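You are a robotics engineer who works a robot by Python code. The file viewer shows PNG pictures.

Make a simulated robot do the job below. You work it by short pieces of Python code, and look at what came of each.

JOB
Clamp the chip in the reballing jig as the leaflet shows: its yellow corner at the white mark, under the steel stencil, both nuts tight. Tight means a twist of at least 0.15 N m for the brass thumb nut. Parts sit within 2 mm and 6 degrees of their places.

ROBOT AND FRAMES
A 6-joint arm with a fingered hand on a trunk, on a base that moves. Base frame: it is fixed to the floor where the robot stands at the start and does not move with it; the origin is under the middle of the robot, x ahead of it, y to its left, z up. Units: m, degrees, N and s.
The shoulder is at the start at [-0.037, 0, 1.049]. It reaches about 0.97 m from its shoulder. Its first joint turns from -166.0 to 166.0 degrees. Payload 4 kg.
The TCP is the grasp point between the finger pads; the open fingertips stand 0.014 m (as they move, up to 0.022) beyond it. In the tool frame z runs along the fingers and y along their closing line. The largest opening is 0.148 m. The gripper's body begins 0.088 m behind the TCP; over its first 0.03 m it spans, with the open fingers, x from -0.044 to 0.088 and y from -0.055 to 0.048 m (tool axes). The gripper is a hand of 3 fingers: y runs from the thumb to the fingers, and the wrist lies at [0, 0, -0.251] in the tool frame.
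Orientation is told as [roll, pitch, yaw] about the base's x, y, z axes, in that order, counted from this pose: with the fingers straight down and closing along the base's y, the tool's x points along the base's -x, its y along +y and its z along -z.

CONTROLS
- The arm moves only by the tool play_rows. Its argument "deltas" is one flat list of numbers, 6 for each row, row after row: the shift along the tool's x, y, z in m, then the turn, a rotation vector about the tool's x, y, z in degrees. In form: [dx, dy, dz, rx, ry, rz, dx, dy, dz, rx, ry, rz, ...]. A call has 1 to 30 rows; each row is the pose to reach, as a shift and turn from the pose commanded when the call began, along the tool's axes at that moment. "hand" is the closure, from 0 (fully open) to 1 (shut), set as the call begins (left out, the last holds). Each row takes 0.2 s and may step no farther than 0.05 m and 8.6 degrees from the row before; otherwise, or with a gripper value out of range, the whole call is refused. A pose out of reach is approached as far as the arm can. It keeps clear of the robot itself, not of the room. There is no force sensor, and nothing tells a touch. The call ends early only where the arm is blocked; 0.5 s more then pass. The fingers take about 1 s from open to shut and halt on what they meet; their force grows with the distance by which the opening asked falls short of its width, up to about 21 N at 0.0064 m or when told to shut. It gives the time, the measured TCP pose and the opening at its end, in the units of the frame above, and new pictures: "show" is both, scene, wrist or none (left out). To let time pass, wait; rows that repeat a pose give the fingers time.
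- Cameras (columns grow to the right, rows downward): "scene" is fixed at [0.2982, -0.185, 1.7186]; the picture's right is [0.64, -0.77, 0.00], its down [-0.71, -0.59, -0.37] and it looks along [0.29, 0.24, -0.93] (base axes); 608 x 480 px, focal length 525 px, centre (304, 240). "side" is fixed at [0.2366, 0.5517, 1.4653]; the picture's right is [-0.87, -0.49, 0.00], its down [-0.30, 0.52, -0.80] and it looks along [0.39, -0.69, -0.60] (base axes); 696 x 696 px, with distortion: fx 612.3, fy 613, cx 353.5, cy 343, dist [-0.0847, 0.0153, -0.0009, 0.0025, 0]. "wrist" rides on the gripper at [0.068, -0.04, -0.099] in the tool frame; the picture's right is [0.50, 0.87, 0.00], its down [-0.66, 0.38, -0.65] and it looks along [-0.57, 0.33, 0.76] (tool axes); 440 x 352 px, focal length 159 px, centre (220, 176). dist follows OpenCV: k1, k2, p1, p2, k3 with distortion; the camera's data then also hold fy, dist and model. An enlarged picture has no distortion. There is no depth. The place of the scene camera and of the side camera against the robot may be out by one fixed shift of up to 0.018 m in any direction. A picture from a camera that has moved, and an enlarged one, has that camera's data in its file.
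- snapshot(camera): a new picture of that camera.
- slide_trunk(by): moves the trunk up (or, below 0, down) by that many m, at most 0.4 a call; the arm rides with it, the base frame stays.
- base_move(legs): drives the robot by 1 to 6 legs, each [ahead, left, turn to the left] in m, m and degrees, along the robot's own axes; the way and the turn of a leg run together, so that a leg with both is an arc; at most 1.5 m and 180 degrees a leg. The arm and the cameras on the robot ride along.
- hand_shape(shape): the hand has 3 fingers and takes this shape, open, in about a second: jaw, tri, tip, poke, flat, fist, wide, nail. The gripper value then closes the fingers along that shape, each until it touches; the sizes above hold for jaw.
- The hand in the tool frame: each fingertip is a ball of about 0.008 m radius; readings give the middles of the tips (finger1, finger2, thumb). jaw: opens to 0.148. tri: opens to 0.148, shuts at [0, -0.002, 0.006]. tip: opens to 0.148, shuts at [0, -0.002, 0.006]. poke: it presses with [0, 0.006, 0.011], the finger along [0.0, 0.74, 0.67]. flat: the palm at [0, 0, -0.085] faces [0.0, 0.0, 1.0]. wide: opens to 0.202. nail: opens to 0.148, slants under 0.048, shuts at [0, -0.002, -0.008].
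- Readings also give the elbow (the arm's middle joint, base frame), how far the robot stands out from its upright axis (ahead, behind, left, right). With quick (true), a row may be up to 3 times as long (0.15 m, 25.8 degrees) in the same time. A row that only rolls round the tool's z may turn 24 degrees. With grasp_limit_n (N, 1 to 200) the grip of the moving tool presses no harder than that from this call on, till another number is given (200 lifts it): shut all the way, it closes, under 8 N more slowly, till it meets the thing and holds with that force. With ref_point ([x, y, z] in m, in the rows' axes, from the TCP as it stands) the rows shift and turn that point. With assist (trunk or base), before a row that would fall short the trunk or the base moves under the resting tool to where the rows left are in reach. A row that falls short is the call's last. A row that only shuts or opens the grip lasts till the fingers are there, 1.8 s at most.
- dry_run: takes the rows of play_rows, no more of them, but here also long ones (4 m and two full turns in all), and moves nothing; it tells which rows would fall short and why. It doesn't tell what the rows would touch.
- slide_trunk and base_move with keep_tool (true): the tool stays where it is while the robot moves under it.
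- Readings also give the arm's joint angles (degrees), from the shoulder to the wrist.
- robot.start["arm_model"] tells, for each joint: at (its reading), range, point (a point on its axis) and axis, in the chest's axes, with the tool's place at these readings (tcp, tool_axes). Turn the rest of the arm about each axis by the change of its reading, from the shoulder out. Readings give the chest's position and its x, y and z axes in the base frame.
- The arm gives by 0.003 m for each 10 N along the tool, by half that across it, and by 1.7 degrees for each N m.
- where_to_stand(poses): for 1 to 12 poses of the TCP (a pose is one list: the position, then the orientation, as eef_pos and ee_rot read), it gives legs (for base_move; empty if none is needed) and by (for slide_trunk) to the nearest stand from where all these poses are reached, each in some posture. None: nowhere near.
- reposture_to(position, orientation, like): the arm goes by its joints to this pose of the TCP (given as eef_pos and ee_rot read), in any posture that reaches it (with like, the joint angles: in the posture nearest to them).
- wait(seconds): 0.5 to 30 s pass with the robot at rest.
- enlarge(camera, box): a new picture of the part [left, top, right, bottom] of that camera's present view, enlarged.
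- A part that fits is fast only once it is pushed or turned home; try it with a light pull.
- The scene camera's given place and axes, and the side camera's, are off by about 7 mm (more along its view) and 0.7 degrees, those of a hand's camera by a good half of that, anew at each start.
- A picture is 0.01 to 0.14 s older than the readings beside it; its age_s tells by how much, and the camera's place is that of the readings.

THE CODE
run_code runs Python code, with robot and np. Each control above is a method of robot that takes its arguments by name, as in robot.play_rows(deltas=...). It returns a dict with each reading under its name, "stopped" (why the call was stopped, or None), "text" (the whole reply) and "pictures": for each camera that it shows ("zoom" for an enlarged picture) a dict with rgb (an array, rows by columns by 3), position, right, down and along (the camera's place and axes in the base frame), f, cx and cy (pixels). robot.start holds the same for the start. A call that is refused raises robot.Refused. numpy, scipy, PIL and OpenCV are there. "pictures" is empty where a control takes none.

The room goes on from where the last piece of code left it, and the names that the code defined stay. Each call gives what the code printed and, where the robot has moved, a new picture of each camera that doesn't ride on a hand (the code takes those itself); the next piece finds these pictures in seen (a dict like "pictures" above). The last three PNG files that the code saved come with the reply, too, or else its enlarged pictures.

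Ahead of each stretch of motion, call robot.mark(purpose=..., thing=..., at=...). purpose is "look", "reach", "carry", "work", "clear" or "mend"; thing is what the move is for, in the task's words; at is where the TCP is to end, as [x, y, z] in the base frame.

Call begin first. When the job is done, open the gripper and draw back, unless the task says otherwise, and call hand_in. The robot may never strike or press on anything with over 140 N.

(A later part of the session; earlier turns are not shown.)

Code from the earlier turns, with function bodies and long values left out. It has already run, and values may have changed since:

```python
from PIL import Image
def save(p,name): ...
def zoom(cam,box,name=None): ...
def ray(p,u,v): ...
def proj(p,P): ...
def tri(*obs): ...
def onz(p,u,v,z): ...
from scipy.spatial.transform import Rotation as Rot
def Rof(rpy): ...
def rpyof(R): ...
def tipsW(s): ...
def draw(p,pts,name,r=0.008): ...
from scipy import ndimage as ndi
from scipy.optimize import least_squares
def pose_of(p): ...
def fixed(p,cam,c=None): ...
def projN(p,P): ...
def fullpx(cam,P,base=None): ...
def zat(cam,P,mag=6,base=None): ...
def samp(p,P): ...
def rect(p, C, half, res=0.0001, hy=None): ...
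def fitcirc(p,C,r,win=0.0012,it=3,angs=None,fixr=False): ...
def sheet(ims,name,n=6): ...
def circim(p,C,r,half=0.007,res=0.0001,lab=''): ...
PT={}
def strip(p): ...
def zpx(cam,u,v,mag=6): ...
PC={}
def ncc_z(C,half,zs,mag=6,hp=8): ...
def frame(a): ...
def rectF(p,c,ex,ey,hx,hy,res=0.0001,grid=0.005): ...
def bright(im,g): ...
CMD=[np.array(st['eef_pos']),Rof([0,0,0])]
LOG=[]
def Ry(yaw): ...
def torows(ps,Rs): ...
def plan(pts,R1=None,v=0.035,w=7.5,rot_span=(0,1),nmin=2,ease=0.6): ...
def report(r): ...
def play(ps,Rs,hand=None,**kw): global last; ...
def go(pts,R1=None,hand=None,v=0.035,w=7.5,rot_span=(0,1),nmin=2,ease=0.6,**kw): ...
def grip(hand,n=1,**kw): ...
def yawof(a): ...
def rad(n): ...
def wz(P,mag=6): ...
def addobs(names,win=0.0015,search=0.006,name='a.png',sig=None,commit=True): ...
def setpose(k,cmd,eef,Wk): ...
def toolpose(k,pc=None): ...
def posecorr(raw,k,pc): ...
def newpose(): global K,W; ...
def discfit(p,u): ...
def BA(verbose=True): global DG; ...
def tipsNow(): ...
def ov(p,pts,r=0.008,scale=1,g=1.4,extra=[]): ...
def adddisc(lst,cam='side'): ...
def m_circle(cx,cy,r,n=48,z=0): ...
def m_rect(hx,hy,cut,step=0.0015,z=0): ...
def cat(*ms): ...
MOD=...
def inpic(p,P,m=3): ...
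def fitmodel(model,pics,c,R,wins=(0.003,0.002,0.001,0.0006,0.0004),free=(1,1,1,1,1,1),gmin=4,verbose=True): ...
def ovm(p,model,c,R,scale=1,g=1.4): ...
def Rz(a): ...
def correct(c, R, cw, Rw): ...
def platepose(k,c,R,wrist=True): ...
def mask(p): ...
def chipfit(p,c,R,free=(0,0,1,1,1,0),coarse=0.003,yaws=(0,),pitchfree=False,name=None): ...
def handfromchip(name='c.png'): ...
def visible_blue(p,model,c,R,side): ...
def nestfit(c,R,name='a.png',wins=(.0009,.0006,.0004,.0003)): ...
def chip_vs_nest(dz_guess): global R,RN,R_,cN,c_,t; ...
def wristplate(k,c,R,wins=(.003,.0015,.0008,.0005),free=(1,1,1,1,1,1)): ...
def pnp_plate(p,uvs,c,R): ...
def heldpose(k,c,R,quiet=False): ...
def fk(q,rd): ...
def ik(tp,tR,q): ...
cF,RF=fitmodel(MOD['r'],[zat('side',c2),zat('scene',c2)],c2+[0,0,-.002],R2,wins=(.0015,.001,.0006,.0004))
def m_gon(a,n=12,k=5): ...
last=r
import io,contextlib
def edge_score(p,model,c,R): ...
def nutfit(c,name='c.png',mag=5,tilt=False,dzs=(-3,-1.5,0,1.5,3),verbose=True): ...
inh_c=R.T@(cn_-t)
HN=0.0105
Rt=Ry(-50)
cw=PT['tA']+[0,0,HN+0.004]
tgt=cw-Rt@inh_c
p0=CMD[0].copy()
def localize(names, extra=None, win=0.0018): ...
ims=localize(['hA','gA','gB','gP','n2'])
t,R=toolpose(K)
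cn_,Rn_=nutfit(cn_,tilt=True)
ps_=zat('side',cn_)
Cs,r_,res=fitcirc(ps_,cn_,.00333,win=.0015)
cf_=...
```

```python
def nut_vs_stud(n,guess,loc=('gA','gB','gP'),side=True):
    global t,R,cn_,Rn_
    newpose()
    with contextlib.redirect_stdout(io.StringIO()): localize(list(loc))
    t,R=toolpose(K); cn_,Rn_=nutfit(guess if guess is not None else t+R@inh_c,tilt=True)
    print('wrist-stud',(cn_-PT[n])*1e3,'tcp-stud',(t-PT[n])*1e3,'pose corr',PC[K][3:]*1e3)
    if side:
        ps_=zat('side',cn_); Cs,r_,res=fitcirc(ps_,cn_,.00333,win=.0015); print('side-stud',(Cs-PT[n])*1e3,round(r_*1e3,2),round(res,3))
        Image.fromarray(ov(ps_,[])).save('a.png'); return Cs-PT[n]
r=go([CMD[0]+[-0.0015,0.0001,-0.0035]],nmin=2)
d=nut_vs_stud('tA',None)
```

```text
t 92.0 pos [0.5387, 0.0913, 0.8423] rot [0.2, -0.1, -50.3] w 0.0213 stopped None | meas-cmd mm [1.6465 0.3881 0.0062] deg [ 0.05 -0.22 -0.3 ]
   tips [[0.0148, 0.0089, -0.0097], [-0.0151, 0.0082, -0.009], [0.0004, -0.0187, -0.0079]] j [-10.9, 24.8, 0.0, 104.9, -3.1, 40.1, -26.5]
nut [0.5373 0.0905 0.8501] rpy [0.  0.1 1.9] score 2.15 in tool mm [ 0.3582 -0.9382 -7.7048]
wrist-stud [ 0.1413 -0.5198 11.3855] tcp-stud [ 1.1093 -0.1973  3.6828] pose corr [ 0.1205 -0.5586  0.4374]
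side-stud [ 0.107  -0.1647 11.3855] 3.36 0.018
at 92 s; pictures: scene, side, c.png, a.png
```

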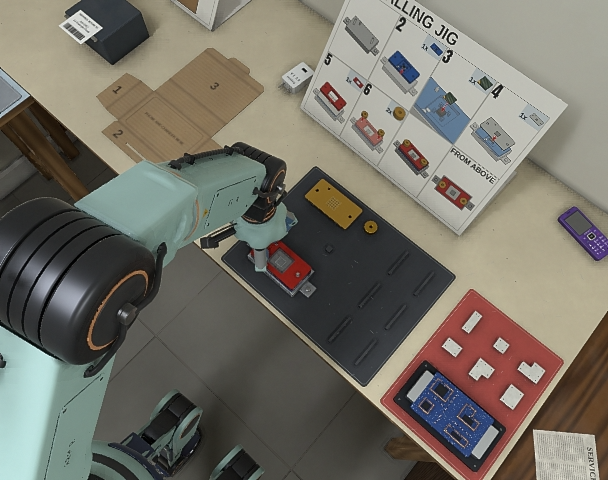

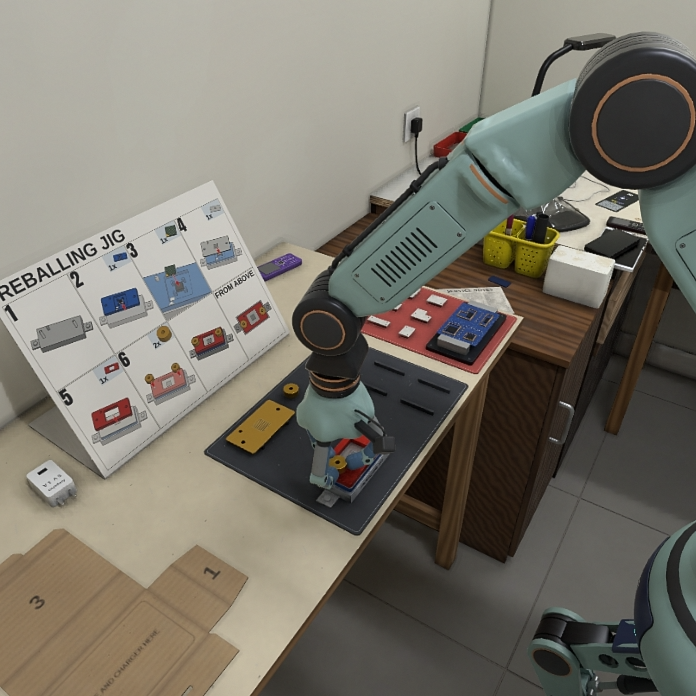

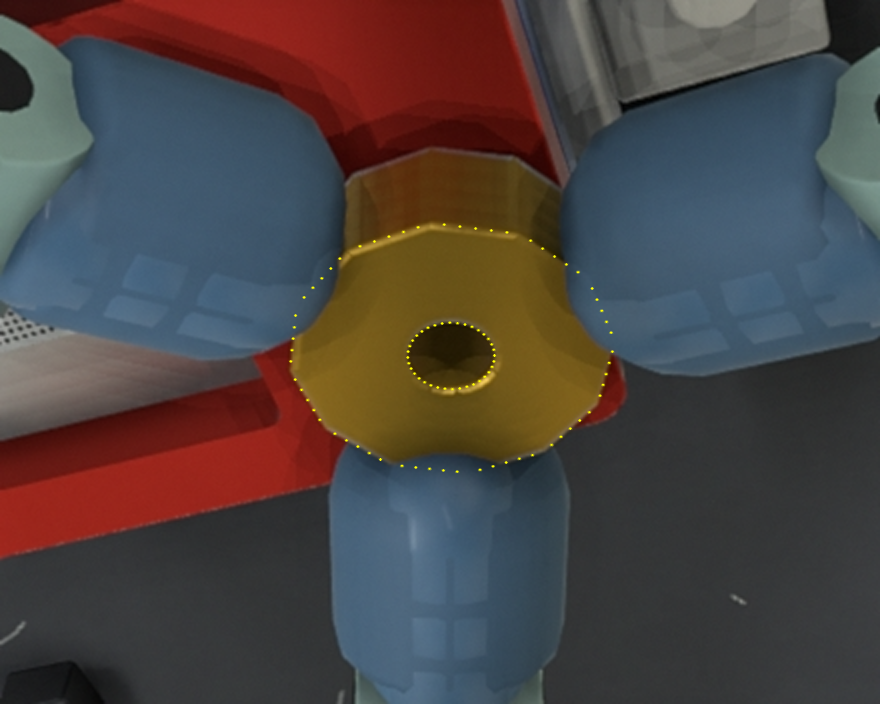

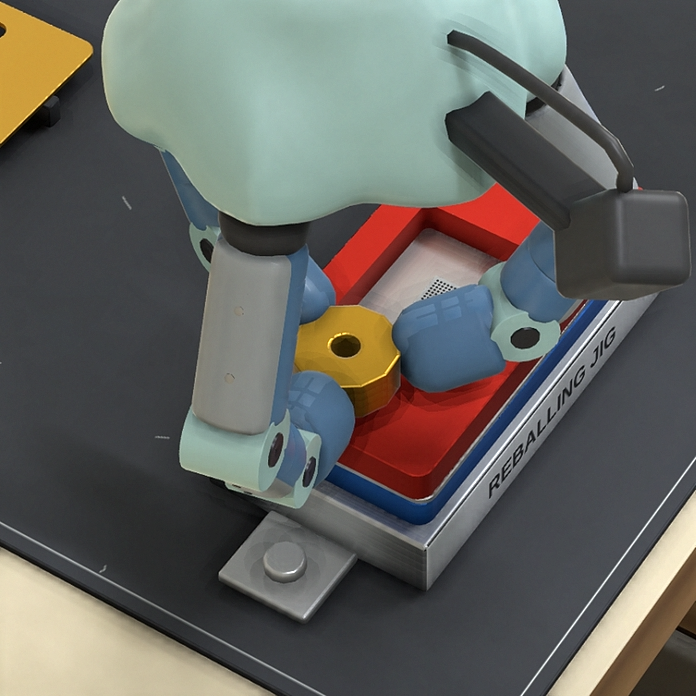

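```python
robot.mark(purpose='work',thing='brass thumb nut',at=[float(PT['tA'][0]),float(PT['tA'][1]),0.835])
r=go([CMD[0]+[0,0.0001,-0.004]],v=0.0018)
d=nut_vs_stud('tA',None)
```

```text
t 92.8 pos [0.5387, 0.0918, 0.8414] rot [0.0, -0.1, -50.4] w 0.0223 stopped None | meas-cmd mm [1.6465 0.7881 3.1062] deg [-0.08 -0.06 -0.4 ]
   tips [[0.0158, 0.0077, -0.0088], [-0.0152, 0.0072, -0.0096], [-0.0004, -0.0195, -0.0091]] j [-10.8, 25.0, 0.0, 104.9, -3.1, 39.9, -26.5]
nut [0.5362 0.09   0.8489] rpy [-0.2  0.   2.1] score 2.21 in tool mm [ 0.3542 -0.8498 -8.9475]
wrist-stud [-0.998  -1.095  10.1477] tcp-stud [-0.1084 -0.8354  1.2008] pose corr [-0.5898 -1.1648 -0.2902]
side-stud [ 0.6931 -1.0939 10.1477] 3.37 0.02
at 93 s; pictures: scene, side, c.png, a.png
```

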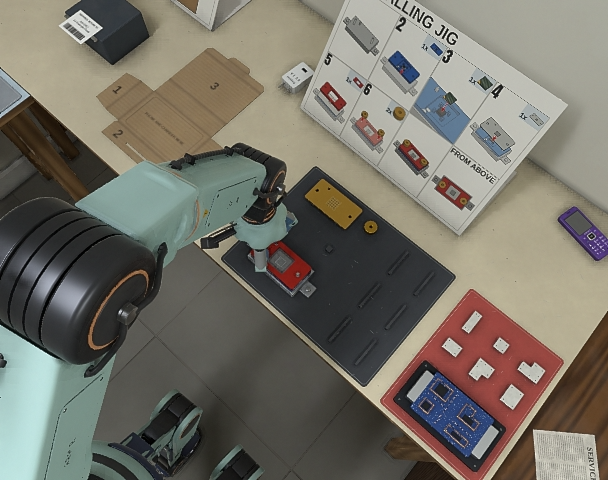

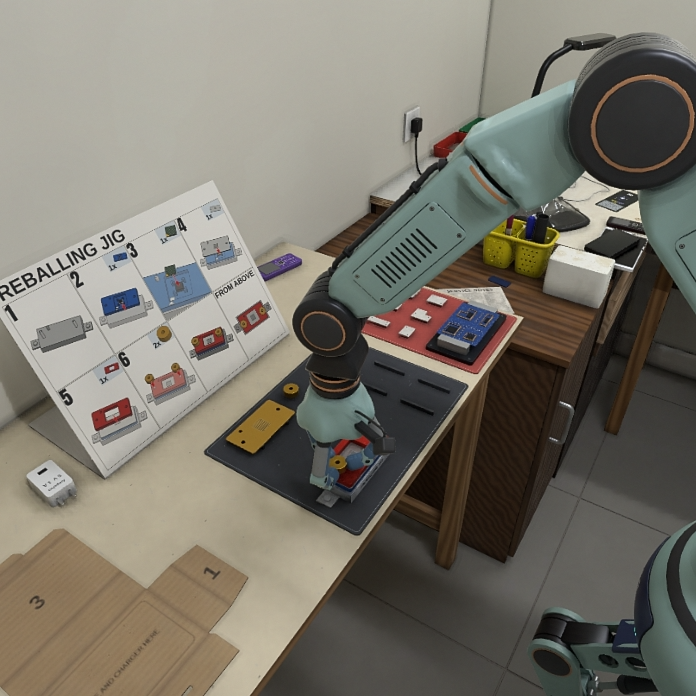

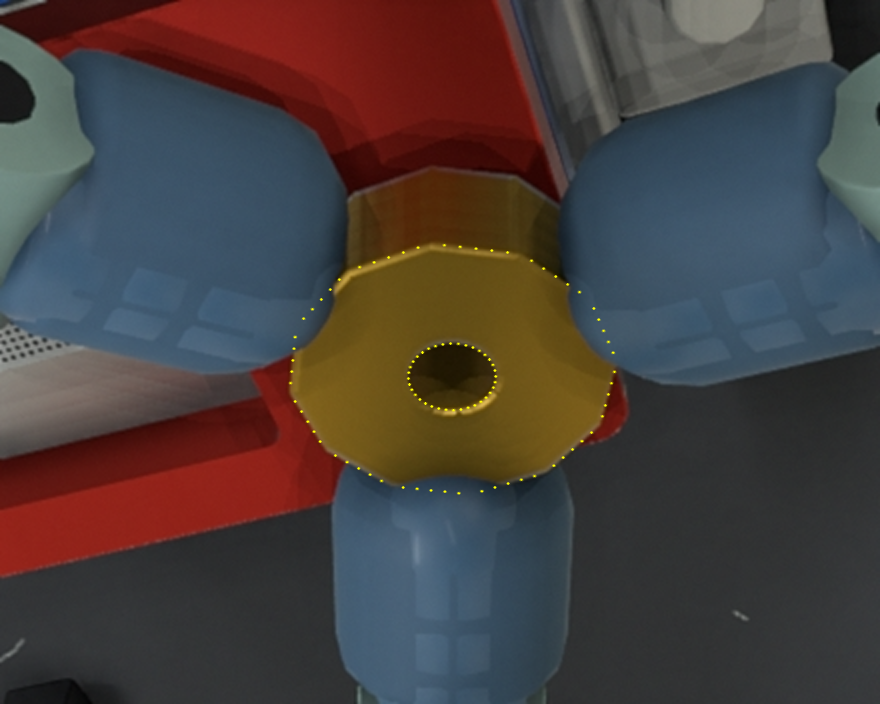

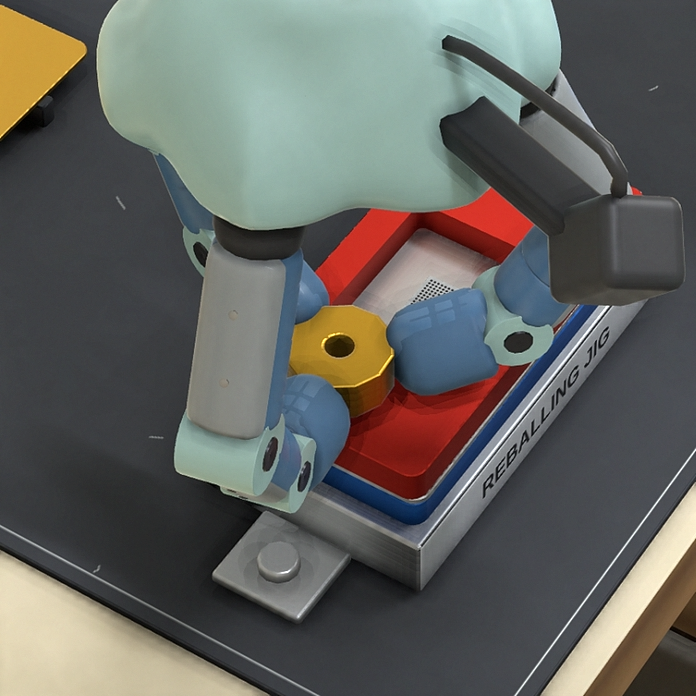

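```python
def nutz(n,zg,name='a.png'):
    # height of the nut's top over the stud tip, from the side camera, given that it is on the stud's axis
    c=PT[n]+[0,0,zg]; p=zat('side',c); C,r_,res=fitcirc(p,c,.00333,win=.0018)
    d=C-p['position']; d=d/d[2]; dz=-((C-c)[:2]@d[:2])/(d[:2]@d[:2]); C2=C+d*dz
    print('side: nut top over stud tip',round((C2[2]-PT[n][2])*1e3,2),'across',((C2-PT[n])[:2]*1e3).round(2),'r',round(r_*1e3,2),'res',round(res,3))
    if name: Image.fromarray(ov(p,[])).save(name)
    return C2[2]-PT[n][2],res
def roll(total,ref=None,hand=None,step=23.5,**kw):
    global last
    n=int(np.ceil(abs(total)/step+0.9)); w=np.ones(n); 
    if n>2: w[0]=w[-1]=0.55
    a=np.cumsum(w)/w.sum()*total
    rows=[x for ang in a for x in(0,0,0,0,0,float(ang))]
    if hand is not None: kw['hand']=float(hand)
    if ref is not None: kw['ref_point']=[float(ref[0]),float(ref[1]),0.0]
    r=robot.play_rows(deltas=rows,**kw); last=r
    if ref is not None: rf=np.array([ref[0],ref[1],0]); CMD[0]=CMD[0]+CMD[1]@(rf-Rz(total)@rf)
    CMD[1]=CMD[1]@Rz(total); report(r)
    for l in r['text'].split('\n'):
        if 'allow' in l or 'short' in l or 'block' in l or 'reach' in l: print('  ',l)
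    return r
print(rpyof(CMD[1]),last['joint angles'])
z0,_=nutz('tA',0.0115)
try: r=roll(190,ref=[.00035,-.0009])
except robot.Refused as e: print(e); r=roll(190)
newpose(); t,R=toolpose(K)
cn_,Rn_=nutfit(PT['tA']+[0,0,.011],tilt=True)
z1,_=nutz('tA',0.011)
```

```text
[  0.   0. -50.] [-10.8, 25.0, 0.0, 104.9, -3.1, 39.9, -26.5]
side: nut top over stud tip 11.58 across [0.02 0.01] r 3.36 res 0.021
t 95.0 pos [0.5361, 0.0909, 0.8395] rot [-0.2, -0.2, 120.1] w 0.022 stopped None | meas-cmd mm [0.9154 0.3454 1.2062] deg [ 0.27 -0.07  0.1 ]
   tips [[0.0158, 0.0092, -0.0091], [-0.0147, 0.0076, -0.0087], [-0.0004, -0.0195, -0.0091]] j [-10.7, 24.8, 0.0, 105.4, -2.7, 39.5, 162.6]
   joints allow a turn about the tool's z of: [10.0, -330.0]
nut [0.5365 0.0911 0.8484] rpy [ 0.2  0.  25.9] score 1.49 in tool mm [-0.054  -0.7815 -9.3816]
side: nut top over stud tip 11.08 across [0.01 0.01] r 3.36 res 0.021
at 95 s; pictures: scene, side, c.png, a.png
```

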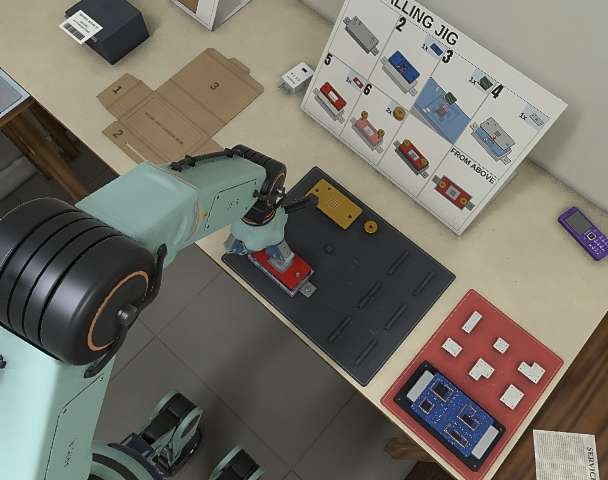

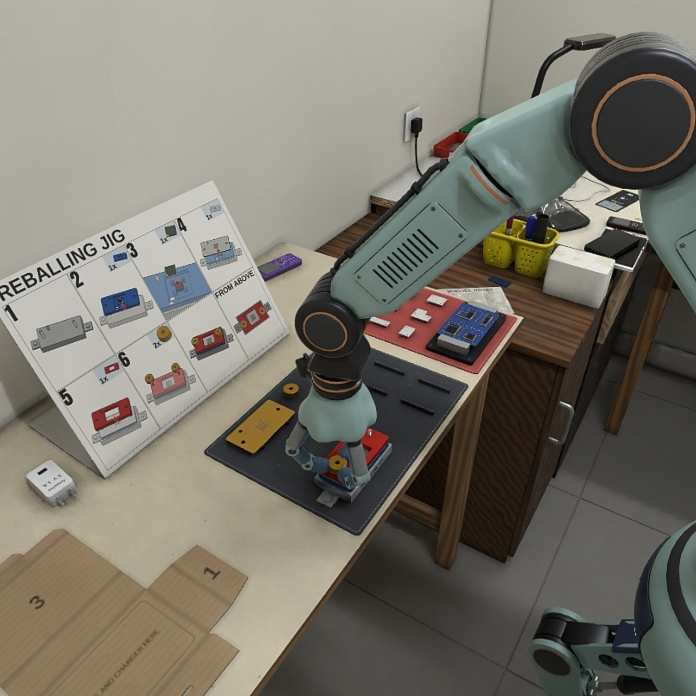

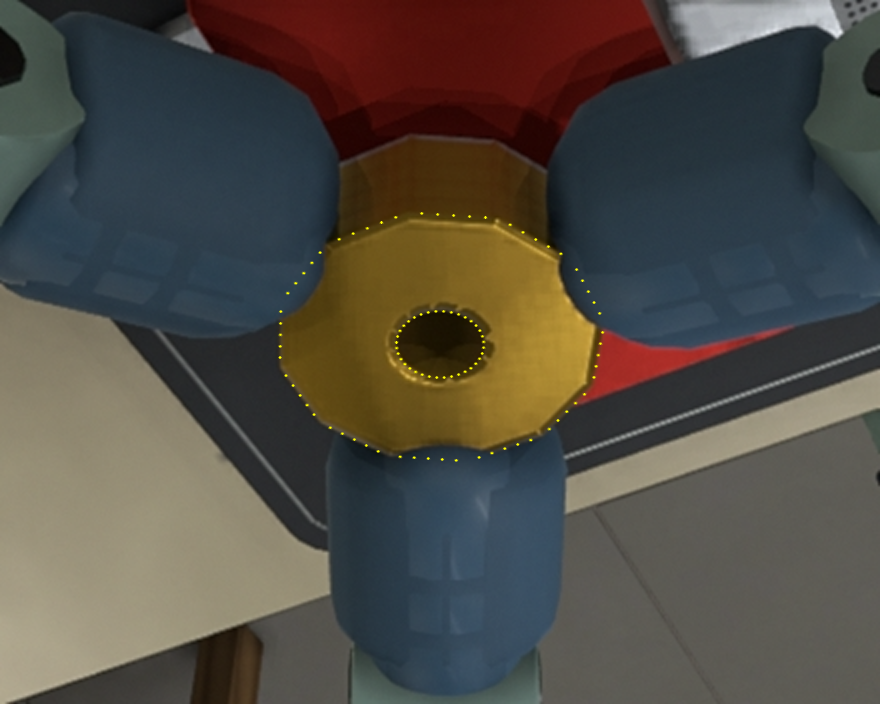

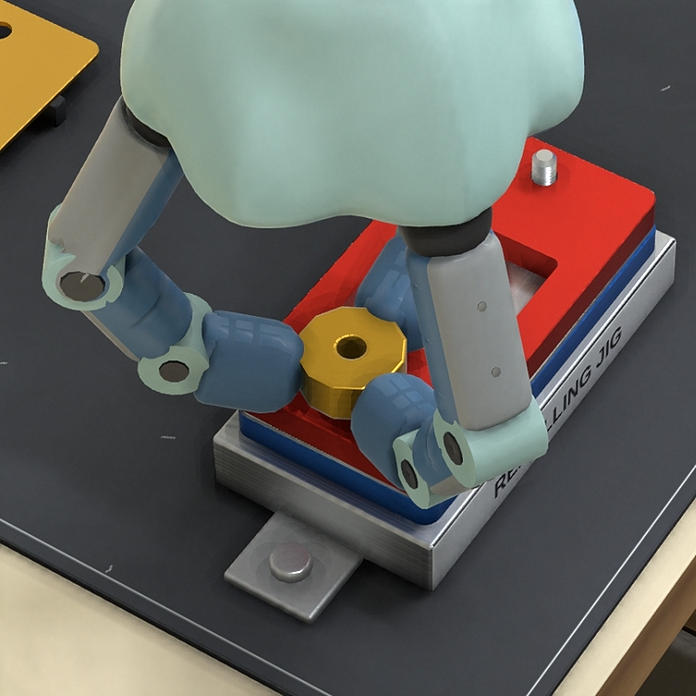

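```python
import inspect
print(CMD, rpyof(CMD[1]))
print({k:last[k] for k in last if k not in('text','pictures')})
print(PT)
```

```text
[array([0.5352, 0.0906, 0.8383]), array([[ 0.5  , -0.866, -0.   ],
       [-0.866, -0.5  , -0.   ],
       [ 0.   ,  0.   , -1.   ]])] [  0.   0. 120.]
{'stopped': None, 't': 95.0, 'eef_pos': [0.5361, 0.0909, 0.8395], 'ee_rot': [-0.2, -0.2, 120.1], 'grip_width': 0.022, 'shape': 'nail', 'fingertips': [[0.0158, 0.0092, -0.0091], [-0.0147, 0.0076, -0.0087], [-0.0004, -0.0195, -0.0091]], 'joint angles': [-10.7, 24.8, 0.0, 105.4, -2.7, 39.5, 162.6], 'elbow': [0.2931, 0.0364, 1.3329], "joints allow a turn about the tool's z of": [10.0, -330.0], 'trunk travel left (down, up)': [-0.199, 0.118], 'robot x, y, heading': [0.0902, 0.0006, 0.4], 'stands out': [0.546, 0.309, 0.359, 0.26], 'chest position': [0.0195, -0.0002, 1.0539], 'chest axes': [[0.9839, 0.0018, -0.1789], [-0.0019, 1.0, 0.0], [0.1789, 0.0004, 0.9839]]}
{'bA': array([ 0.5118, -0.0958,  0.8128]), 'bB': array([ 0.5085, -0.1797,  0.8128]), 'bP': array([ 0.5292, -0.1115,  0.8128]), 'sA': array([ 0.605 , -0.0984,  0.8076]), 'sB': array([ 0.598 , -0.182 ,  0.8076]), 'sP': array([ 0.6216, -0.1148,  0.8076]), 'rA': array([ 0.6868, -0.1112,  0.8142]), 'rB': array([ 0.6835, -0.1951,  0.8142]), 'rP': array([ 0.7042, -0.1269,  0.8142]), 'gA': array([0.6973, 0.0946, 0.8078]), 'gB': array([0.6941, 0.0108, 0.8078]), 'gP': array([0.7147, 0.0789, 0.8078]), 'n1': array([0.6032, 0.0856, 0.8141]), 'n2': array([ 0.6998, -0.0335,  0.8141]), 'tA': array([0.5372, 0.0911, 0.8387]), 'tB': array([0.5338, 0.0073, 0.8387]), 'hA': array([0.5384, 0.1171, 0.8046]), 'hB': array([ 0.5331, -0.0187,  0.8046])}
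at 95 s; pictures: none, as the robot has not moved
```

```python
nutz('tA',0.011,'a.png')
p=zat('side',PT['tA']+[0,0,0.0],4); Image.fromarray(p['rgb']).save('b.png')
r=robot.snapshot(camera='wrist'); Image.fromarray(r['pictures']['wrist']['rgb']).resize((880,704),Image.LANCZOS).save('c.png')
```

```text
side: nut top over stud tip 11.08 across [0.01 0.01] r 3.36 res 0.021
at 95 s; pictures: a.png, b.png, c.png
```

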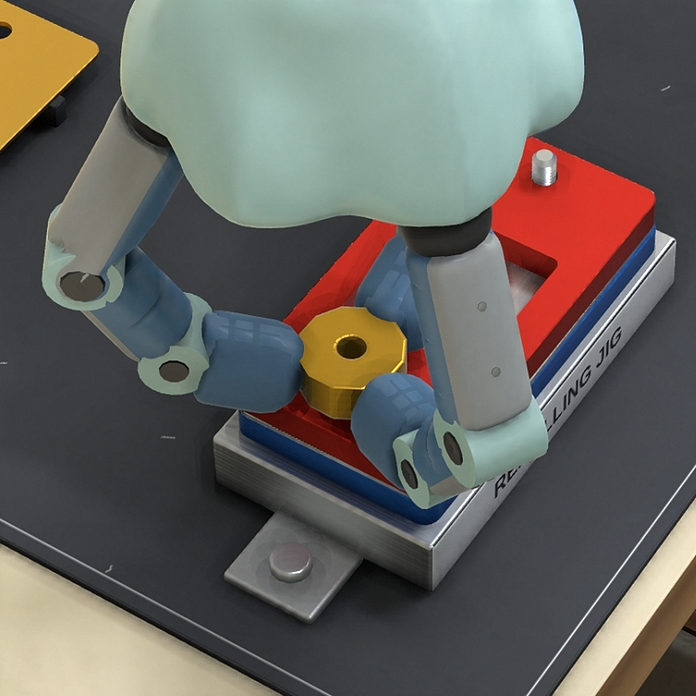

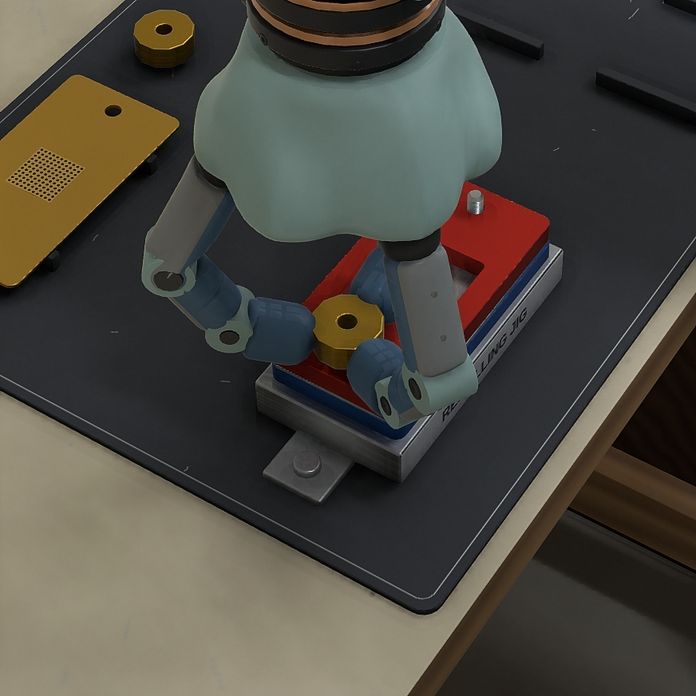

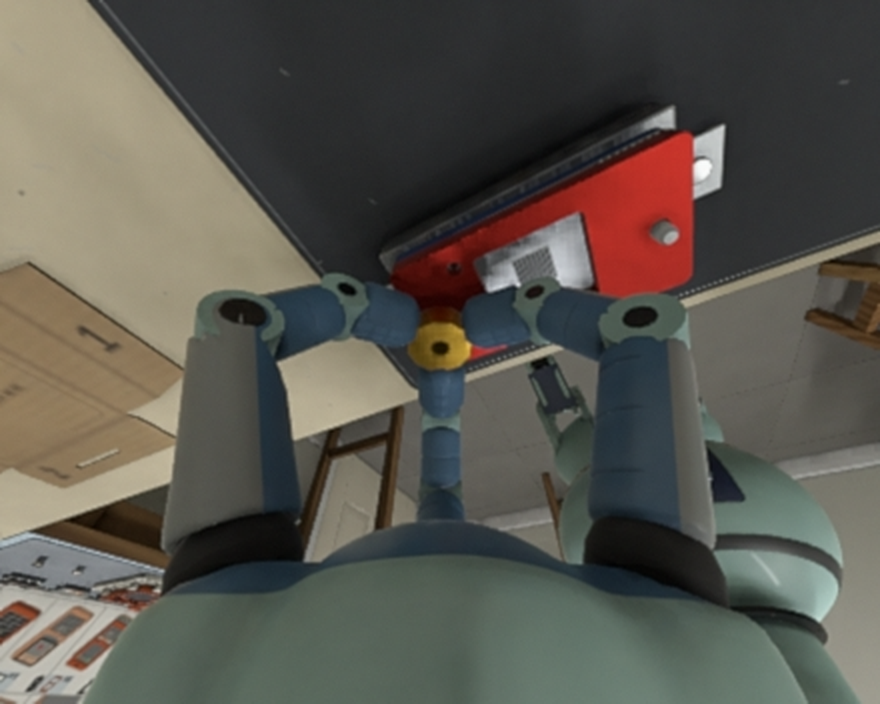

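```python
REF=np.array([0,-0.0008,0])
def roll2(total,goal=None,hand=None,lead=0,step=23.0,**kw):
    # roll about the pinch's centre; that point goes to goal (base frame) on the way
    global last
    n=int(np.ceil(abs(total)/step+0.9)); w=np.ones(n)
    if n>2: w[0]=w[-1]=0.55
    s=np.cumsum(w)/w.sum()
    c0=CMD[0]+CMD[1]@REF
    d=np.zeros(3) if goal is None else CMD[1].T@(np.array(goal)-c0)
    rows=[0.0]*6*lead+[float(x) for f in s for x in(d[0]*f,d[1]*f,d[2]*f,0,0,total*f)]
    if hand is not None: kw['hand']=float(hand)
    r=robot.play_rows(deltas=rows,ref_point=[float(x) for x in REF],**kw); last=r
    c1=c0+CMD[1]@d; CMD[1]=CMD[1]@Rz(total); CMD[0]=c1-CMD[1]@REF
    LOG.append({k:v for k,v in r.items() if k!='pictures'}); report(r)
    if r['stopped']: print(r['text'])
    return r
H=lambda o:1-o/0.148
cA=np.array([0.5369,0.0911,0.8387])
robot.mark(purpose='work',thing='brass thumb nut',at=[float(x) for x in cA])
try:
    roll2(-322,cA,hand=H(0.036),lead=1)
except robot.Refused as e: print('refused',e)
print(last["joints allow a turn about the tool's z of"])
nutz('tA',0.011,'a.png')
```

```text
t 99.4 pos [0.5363, 0.0918, 0.8394] rot [0.1, 0.0, 82.1] w 0.0353 stopped None | meas-cmd mm [0.1922 0.5887 0.7   ] deg [0.01 0.1  0.1 ]
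   tips [[0.0226, 0.0125, -0.0085], [-0.022, 0.0134, -0.0091], [-0.0006, -0.0262, -0.0077]] j [-10.8, 25.0, 0.0, 105.2, -3.0, 39.7, -158.9]
[330.0, -10.0]
side: nut top over stud tip 11.08 across [-0.23 -0.15] r 3.12 res 0.085
at 99 s; pictures: scene, side, a.png
```

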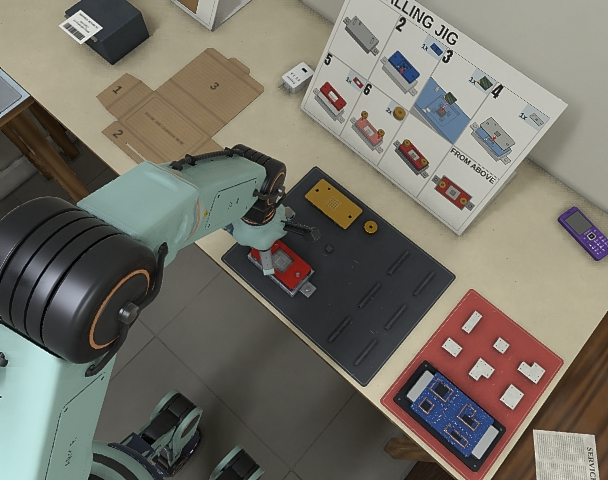

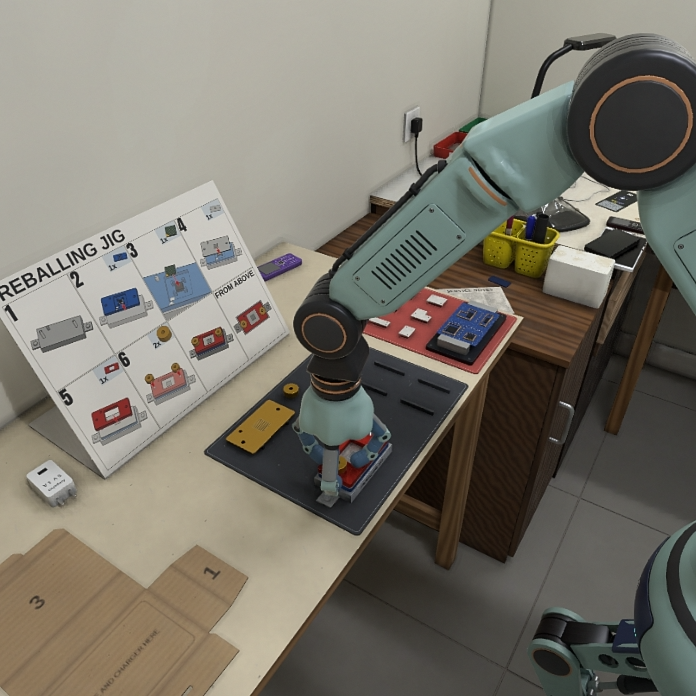

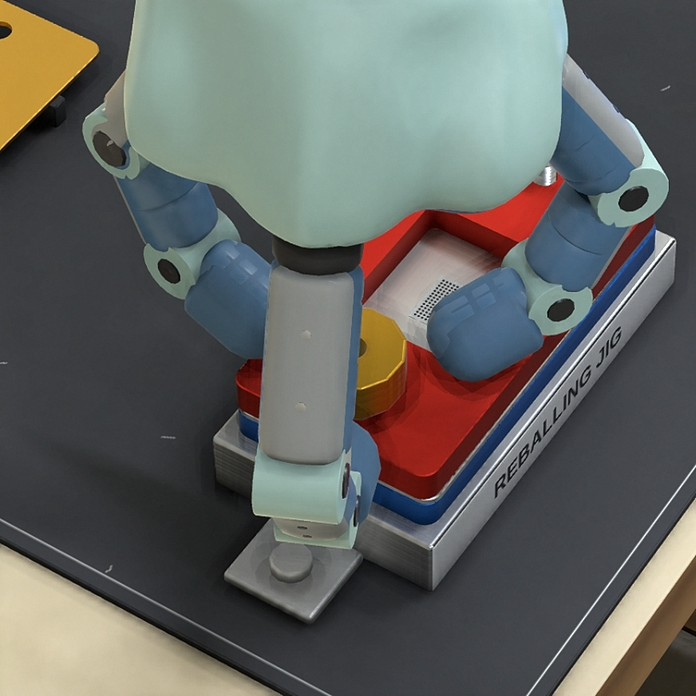

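```python
cA=np.array([0.5369,0.0909,0.8379])
roll2(322,cA,hand=1.0,lead=1,grasp_limit_n=8)
h,res=nutz('tA',0.0102,'a.png')
```

```text
t 104.1 pos [0.5366, 0.0899, 0.8367] rot [-0.4, -0.2, 119.9] w 0.0216 stopped None | meas-cmd mm [ 0.3928 -0.6    -1.2   ] deg [ 0.37 -0.25 -0.1 ]
   tips [[0.0143, 0.0081, -0.0092], [-0.0147, 0.0074, -0.0094], [0.0001, -0.0191, -0.0091]] j [-10.6, 25.0, 0.0, 105.6, -2.6, 39.0, 162.6]
side: nut top over stud tip 10.12 across [-0.04 -0.02] r 3.36 res 0.02
at 104 s; pictures: scene, side, a.png
```

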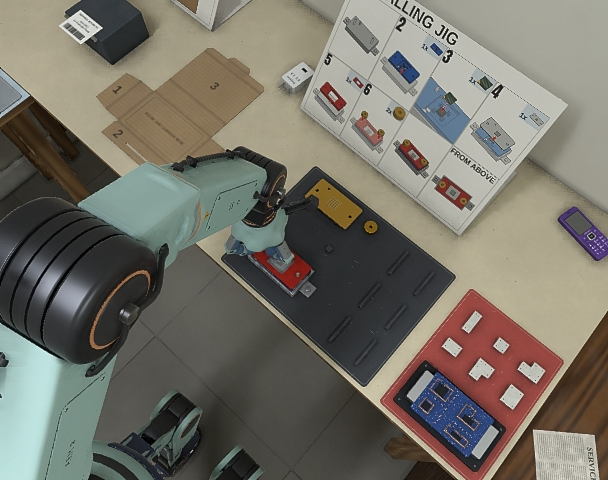

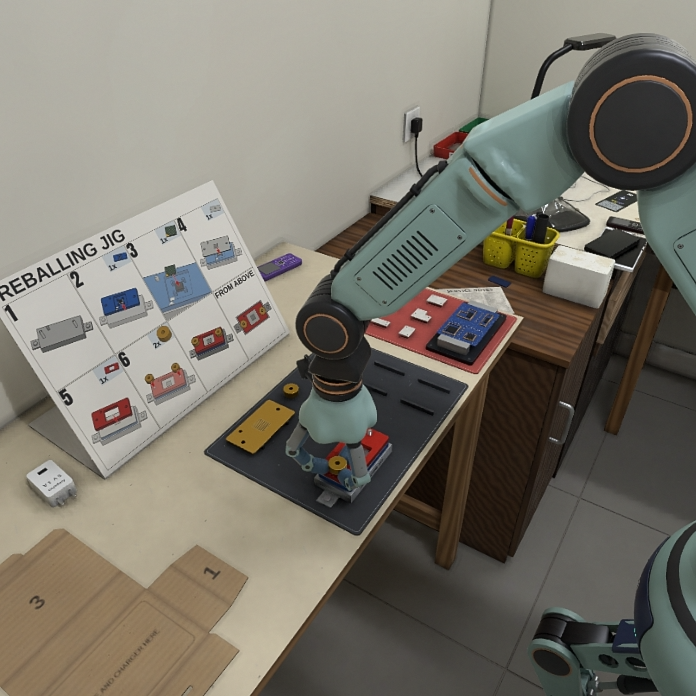

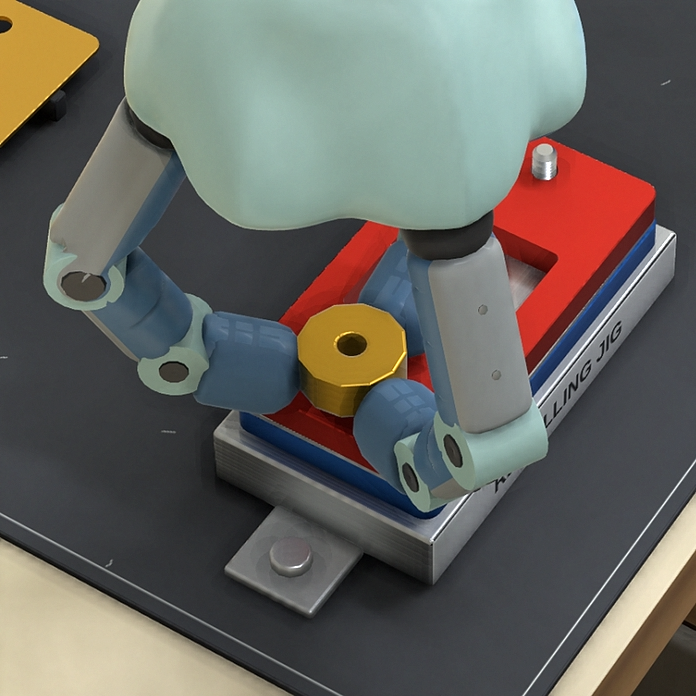

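```python
def stroke(stud,c,hprev,ang=322,force=8,op=0.035):
    roll2(-ang,c,hand=H(op),lead=1)
    r=roll2(ang,c,hand=1.0,lead=1,grasp_limit_n=force)
    h,res=nutz(stud,hprev-0.0009,'a.png')
    return h,res,r
hs=[h]
cA=np.array([0.5370,0.0910,0.8378])
for i in range(3):
    h,res,r=stroke('tA',cA,hs[-1]); hs.append(h)
    if r['stopped'] or hs[-2]-h<0.0006 or res>0.06: break
    cA[2]-=0.0002
print(np.round(np.array(hs)*1e3,2))
```

```text
t 108.5 pos [0.5366, 0.0899, 0.8364] rot [0.0, 0.0, 82.0] w 0.0346 stopped None | meas-cmd mm [ 0.3922 -1.2113 -1.4   ] deg [ 0. -0.  0.]
   tips [[0.0221, 0.0129, -0.008], [-0.0216, 0.0125, -0.0075], [-0.0008, -0.0254, -0.0087]] j [-10.7, 25.1, 0.0, 105.3, -3.0, 39.5, -159.0]
t 112.7 pos [0.5373, 0.0907, 0.8375] rot [0.0, -0.4, 119.8] w 0.021 stopped None | meas-cmd mm [ 0.9928  0.1    -0.3   ] deg [ 0.35  0.2  -0.2 ]
   tips [[0.0155, 0.0079, -0.0085], [-0.0157, 0.0099, -0.0081], [0.0004, -0.0182, -0.0091]] j [-10.6, 25.2, 0.0, 105.2, -2.5, 39.4, 162.7]
side: nut top over stud tip 9.25 across [-0.03 -0.02] r 3.36 res 0.021
t 116.9 pos [0.5382, 0.0908, 0.8382] rot [0.1, -0.1, 82.1] w 0.0347 stopped None | meas-cmd mm [ 1.9922 -0.3113  0.6   ] deg [0.11 0.09 0.1 ]
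   tips [[0.0216, 0.013, -0.0078], [-0.0215, 0.0129, -0.0082], [0.0002, -0.0242, -0.0083]] j [-10.8, 25.2, 0.0, 105.2, -2.8, 39.6, -159.3]
t 121.8 pos [0.5364, 0.0904, 0.8368] rot [-0.2, 0.0, 120.0] w 0.0208 stopped None | meas-cmd mm [ 0.0928 -0.2    -0.8   ] deg [ 0.1  -0.17 -0.  ]
   tips [[0.0151, 0.0081, -0.008], [-0.0158, 0.0079, -0.008], [-0.0001, -0.0188, -0.0083]] j [-10.7, 25.1, 0.0, 105.5, -2.9, 39.2, 162.8]
side: nut top over stud tip 8.45 across [0.02 0.01] r 3.36 res 0.023
t 126.1 pos [0.5368, 0.0894, 0.8379] rot [0.3, -0.1, 82.4] w 0.0346 stopped None | meas-cmd mm [ 0.5922 -1.7113  0.5   ] deg [0.14 0.28 0.4 ]
   tips [[0.0216, 0.0131, -0.0083], [-0.0211, 0.012, -0.0081], [-0.0001, -0.0259, -0.0085]] j [-10.6, 25.2, 0.0, 105.2, -2.7, 39.7, -159.7]
t 130.2 pos [0.5369, 0.0892, 0.8376] rot [-0.1, -0.2, 119.8] w 0.0211 stopped None | meas-cmd mm [ 0.5928 -1.4     0.2   ] deg [ 0.22  0.01 -0.2 ]
   tips [[0.014, 0.0073, -0.0089], [-0.0153, 0.0088, -0.0081], [-0.0003, -0.0195, -0.0088]] j [-10.5, 25.1, 0.0, 105.5, -2.7, 39.3, 162.8]
side: nut top over stud tip 7.6 across [0.02 0.01] r 3.37 res 0.02
[10.12  9.25  8.45  7.6 ]
at 130 s; pictures: scene, side, a.png
```

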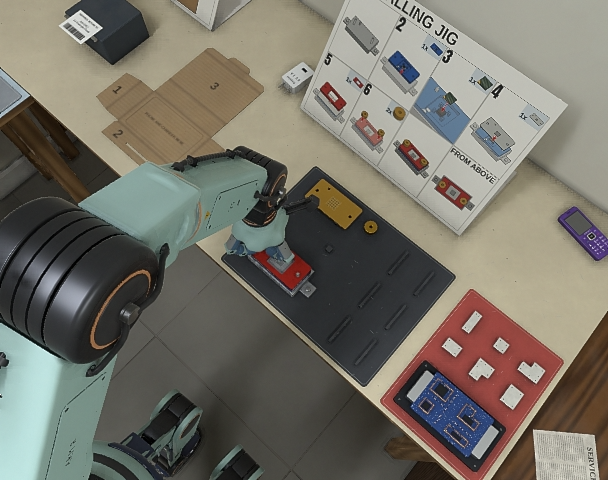

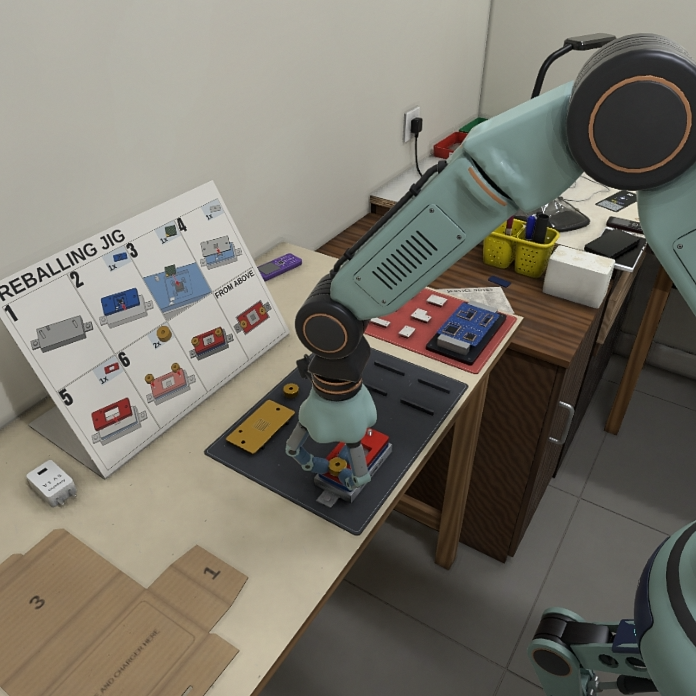

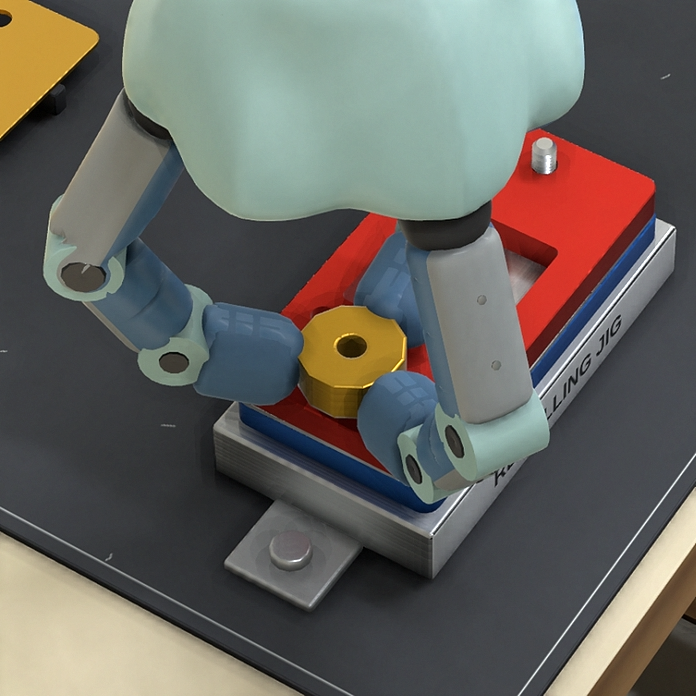

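```python
c=PT['tA']+[0,0,hs[-1]]
p=zat('side',c,6)
im=Image.fromarray(p['rgb']).crop((268,278,438,448)).resize((1020,1020),Image.BICUBIC); im.save('a.png')
p2=zat('side',PT['n2'],6)
im=Image.fromarray(p2['rgb']).crop((268,278,438,448)).resize((1020,1020),Image.BICUBIC); im.save('b.png')
```

```text
at 130 s; pictures: a.png, b.png
```

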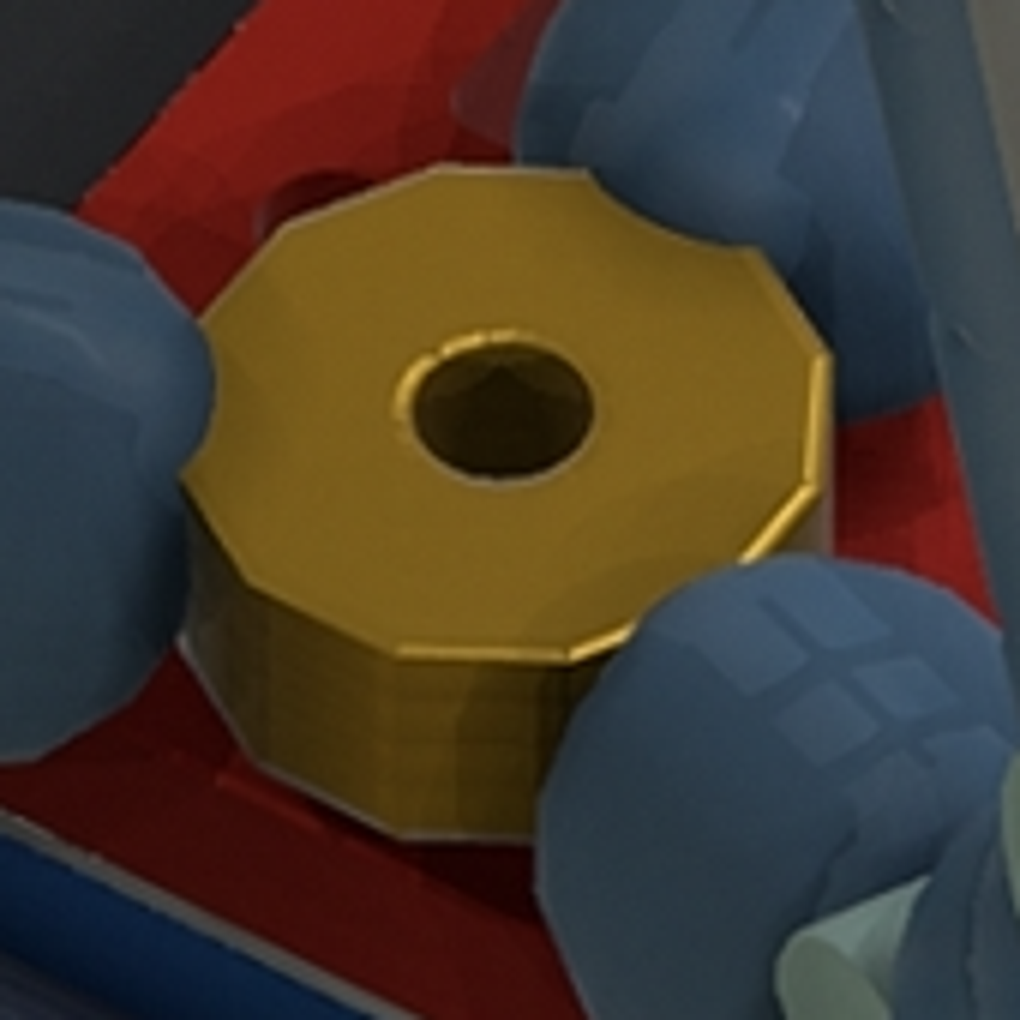

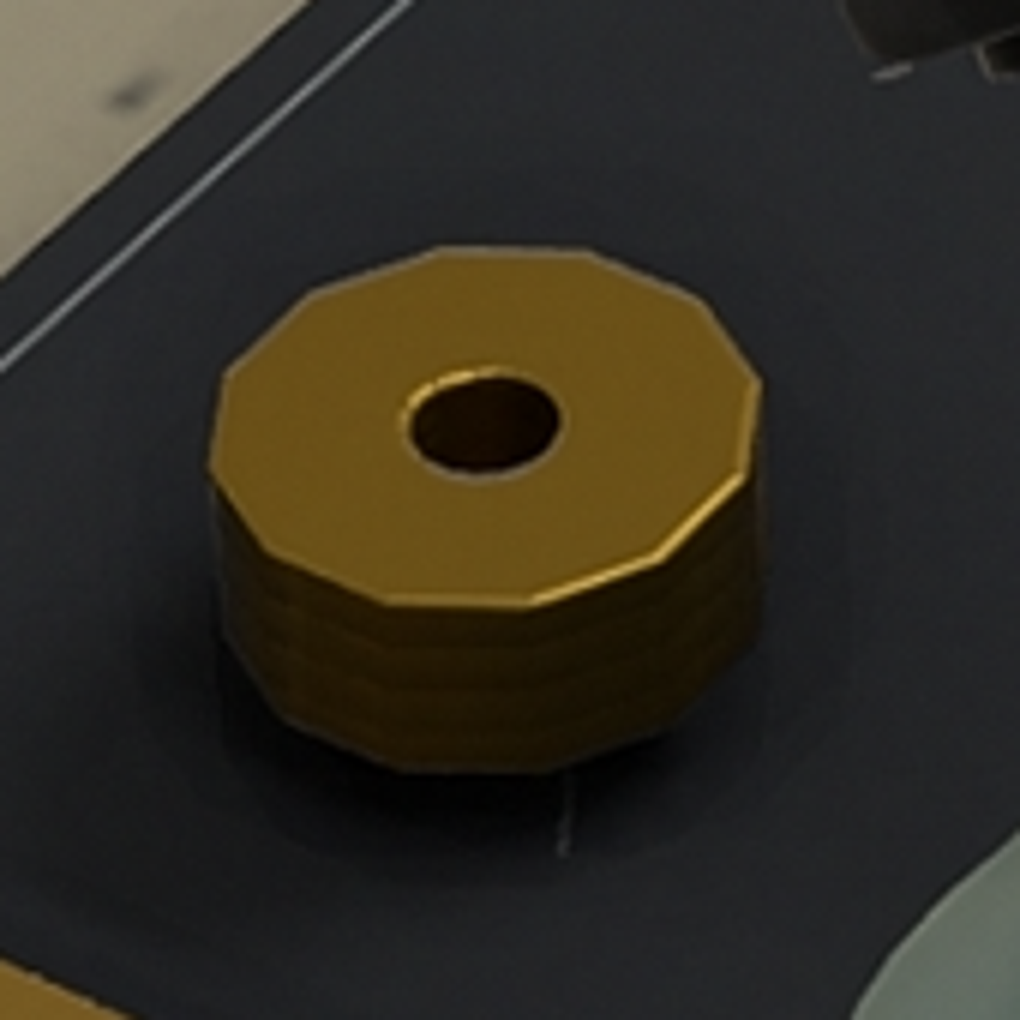

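```python
cA=np.array([0.5370,0.0912,0.8370])
for i in range(3):
    h,res,r=stroke('tA',cA,hs[-1]); hs.append(h)
    if r['stopped'] or hs[-2]-h<0.0007 or res>0.06: break
    cA[2]-=0.0004
print(np.round(np.array(hs)*1e3,2))
```

```text
t 134.4 pos [0.537, 0.0897, 0.8378] rot [0.2, -0.1, 82.0] w 0.0343 stopped None | meas-cmd mm [ 0.7922 -1.6113  0.8   ] deg [0.13 0.18 0.  ]
   tips [[0.0213, 0.0124, -0.0077], [-0.0224, 0.0124, -0.0079], [0.001, -0.0265, -0.0086]] j [-10.7, 25.2, 0.0, 105.1, -2.7, 39.7, -159.3]
t 138.5 pos [0.5355, 0.091, 0.8381] rot [0.1, -0.1, 120.2] w 0.0214 stopped None | meas-cmd mm [-0.8072  0.2     1.1   ] deg [0.04 0.14 0.2 ]
   tips [[0.0146, 0.0083, -0.0084], [-0.0154, 0.009, -0.0089], [-0.0001, -0.019, -0.0091]] j [-10.6, 25.2, 0.0, 105.2, -2.8, 39.7, 162.5]
side: nut top over stud tip 7.39 across [0.03 0.02] r 3.36 res 0.022
[10.12  9.25  8.45  7.6   7.39]
at 138 s; pictures: scene, side, a.png
```

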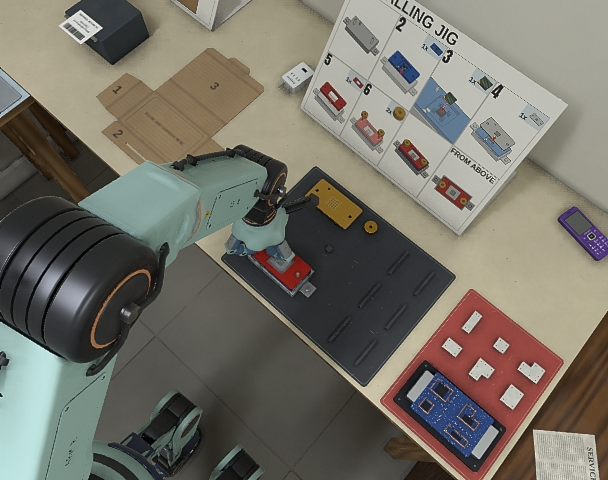

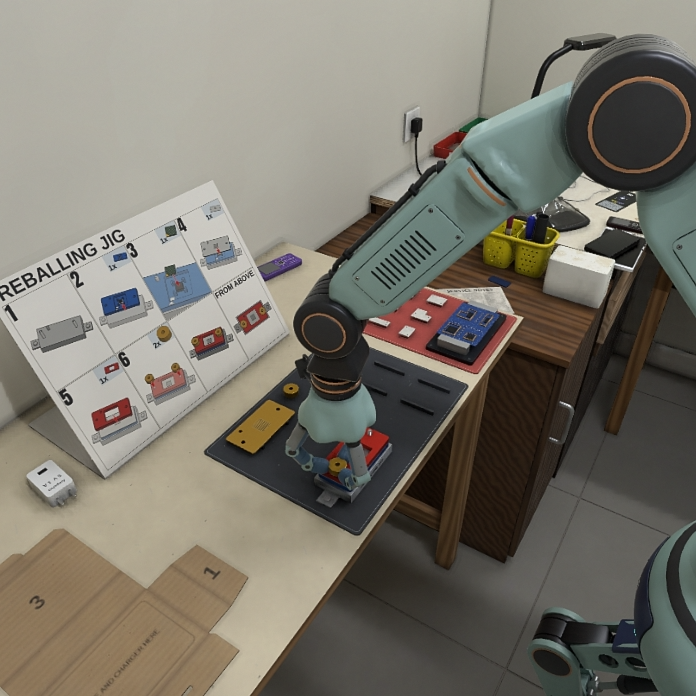

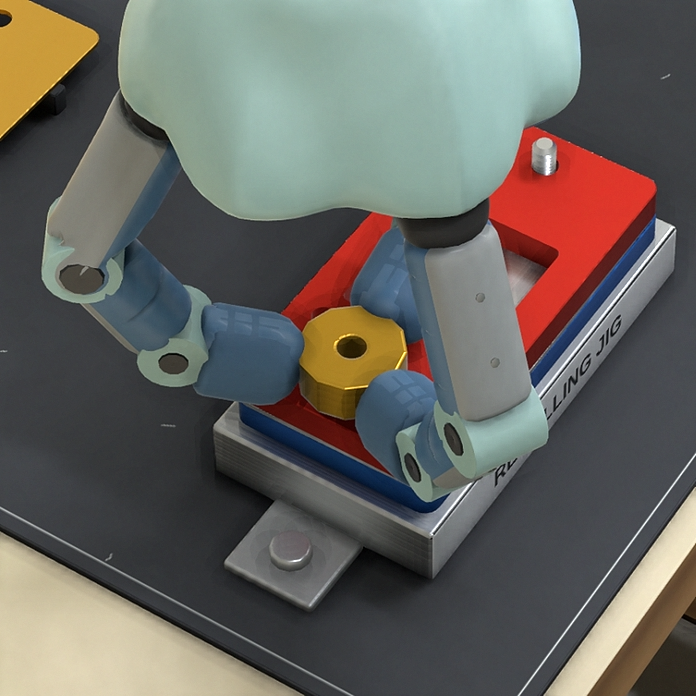

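```python
print(MOD.keys(), cF, Rot.from_matrix(RF).as_euler('xyz',degrees=True))
c=PT['tA']+[0,0,hs[-1]]
p=zat('side',c,6)
im=Image.fromarray(p['rgb']).crop((248,278,448,478)).resize((1000,1000),Image.BICUBIC); im.save('a.png')
p2=zat('side',PT['tB'],6)
Image.fromarray(p2['rgb']).save('b.png')
p3=zat('scene',PT['n1'],6)
Image.fromarray(ov(p3,[PT['n1']])).save('c.png')
```

```text
dict_keys(['b', 's', 'r', 'c', 'n']) [0.5358 0.0488 0.8312] [ 0.022  -0.1259 -2.5071]
at 138 s; pictures: a.png, b.png, c.png
```

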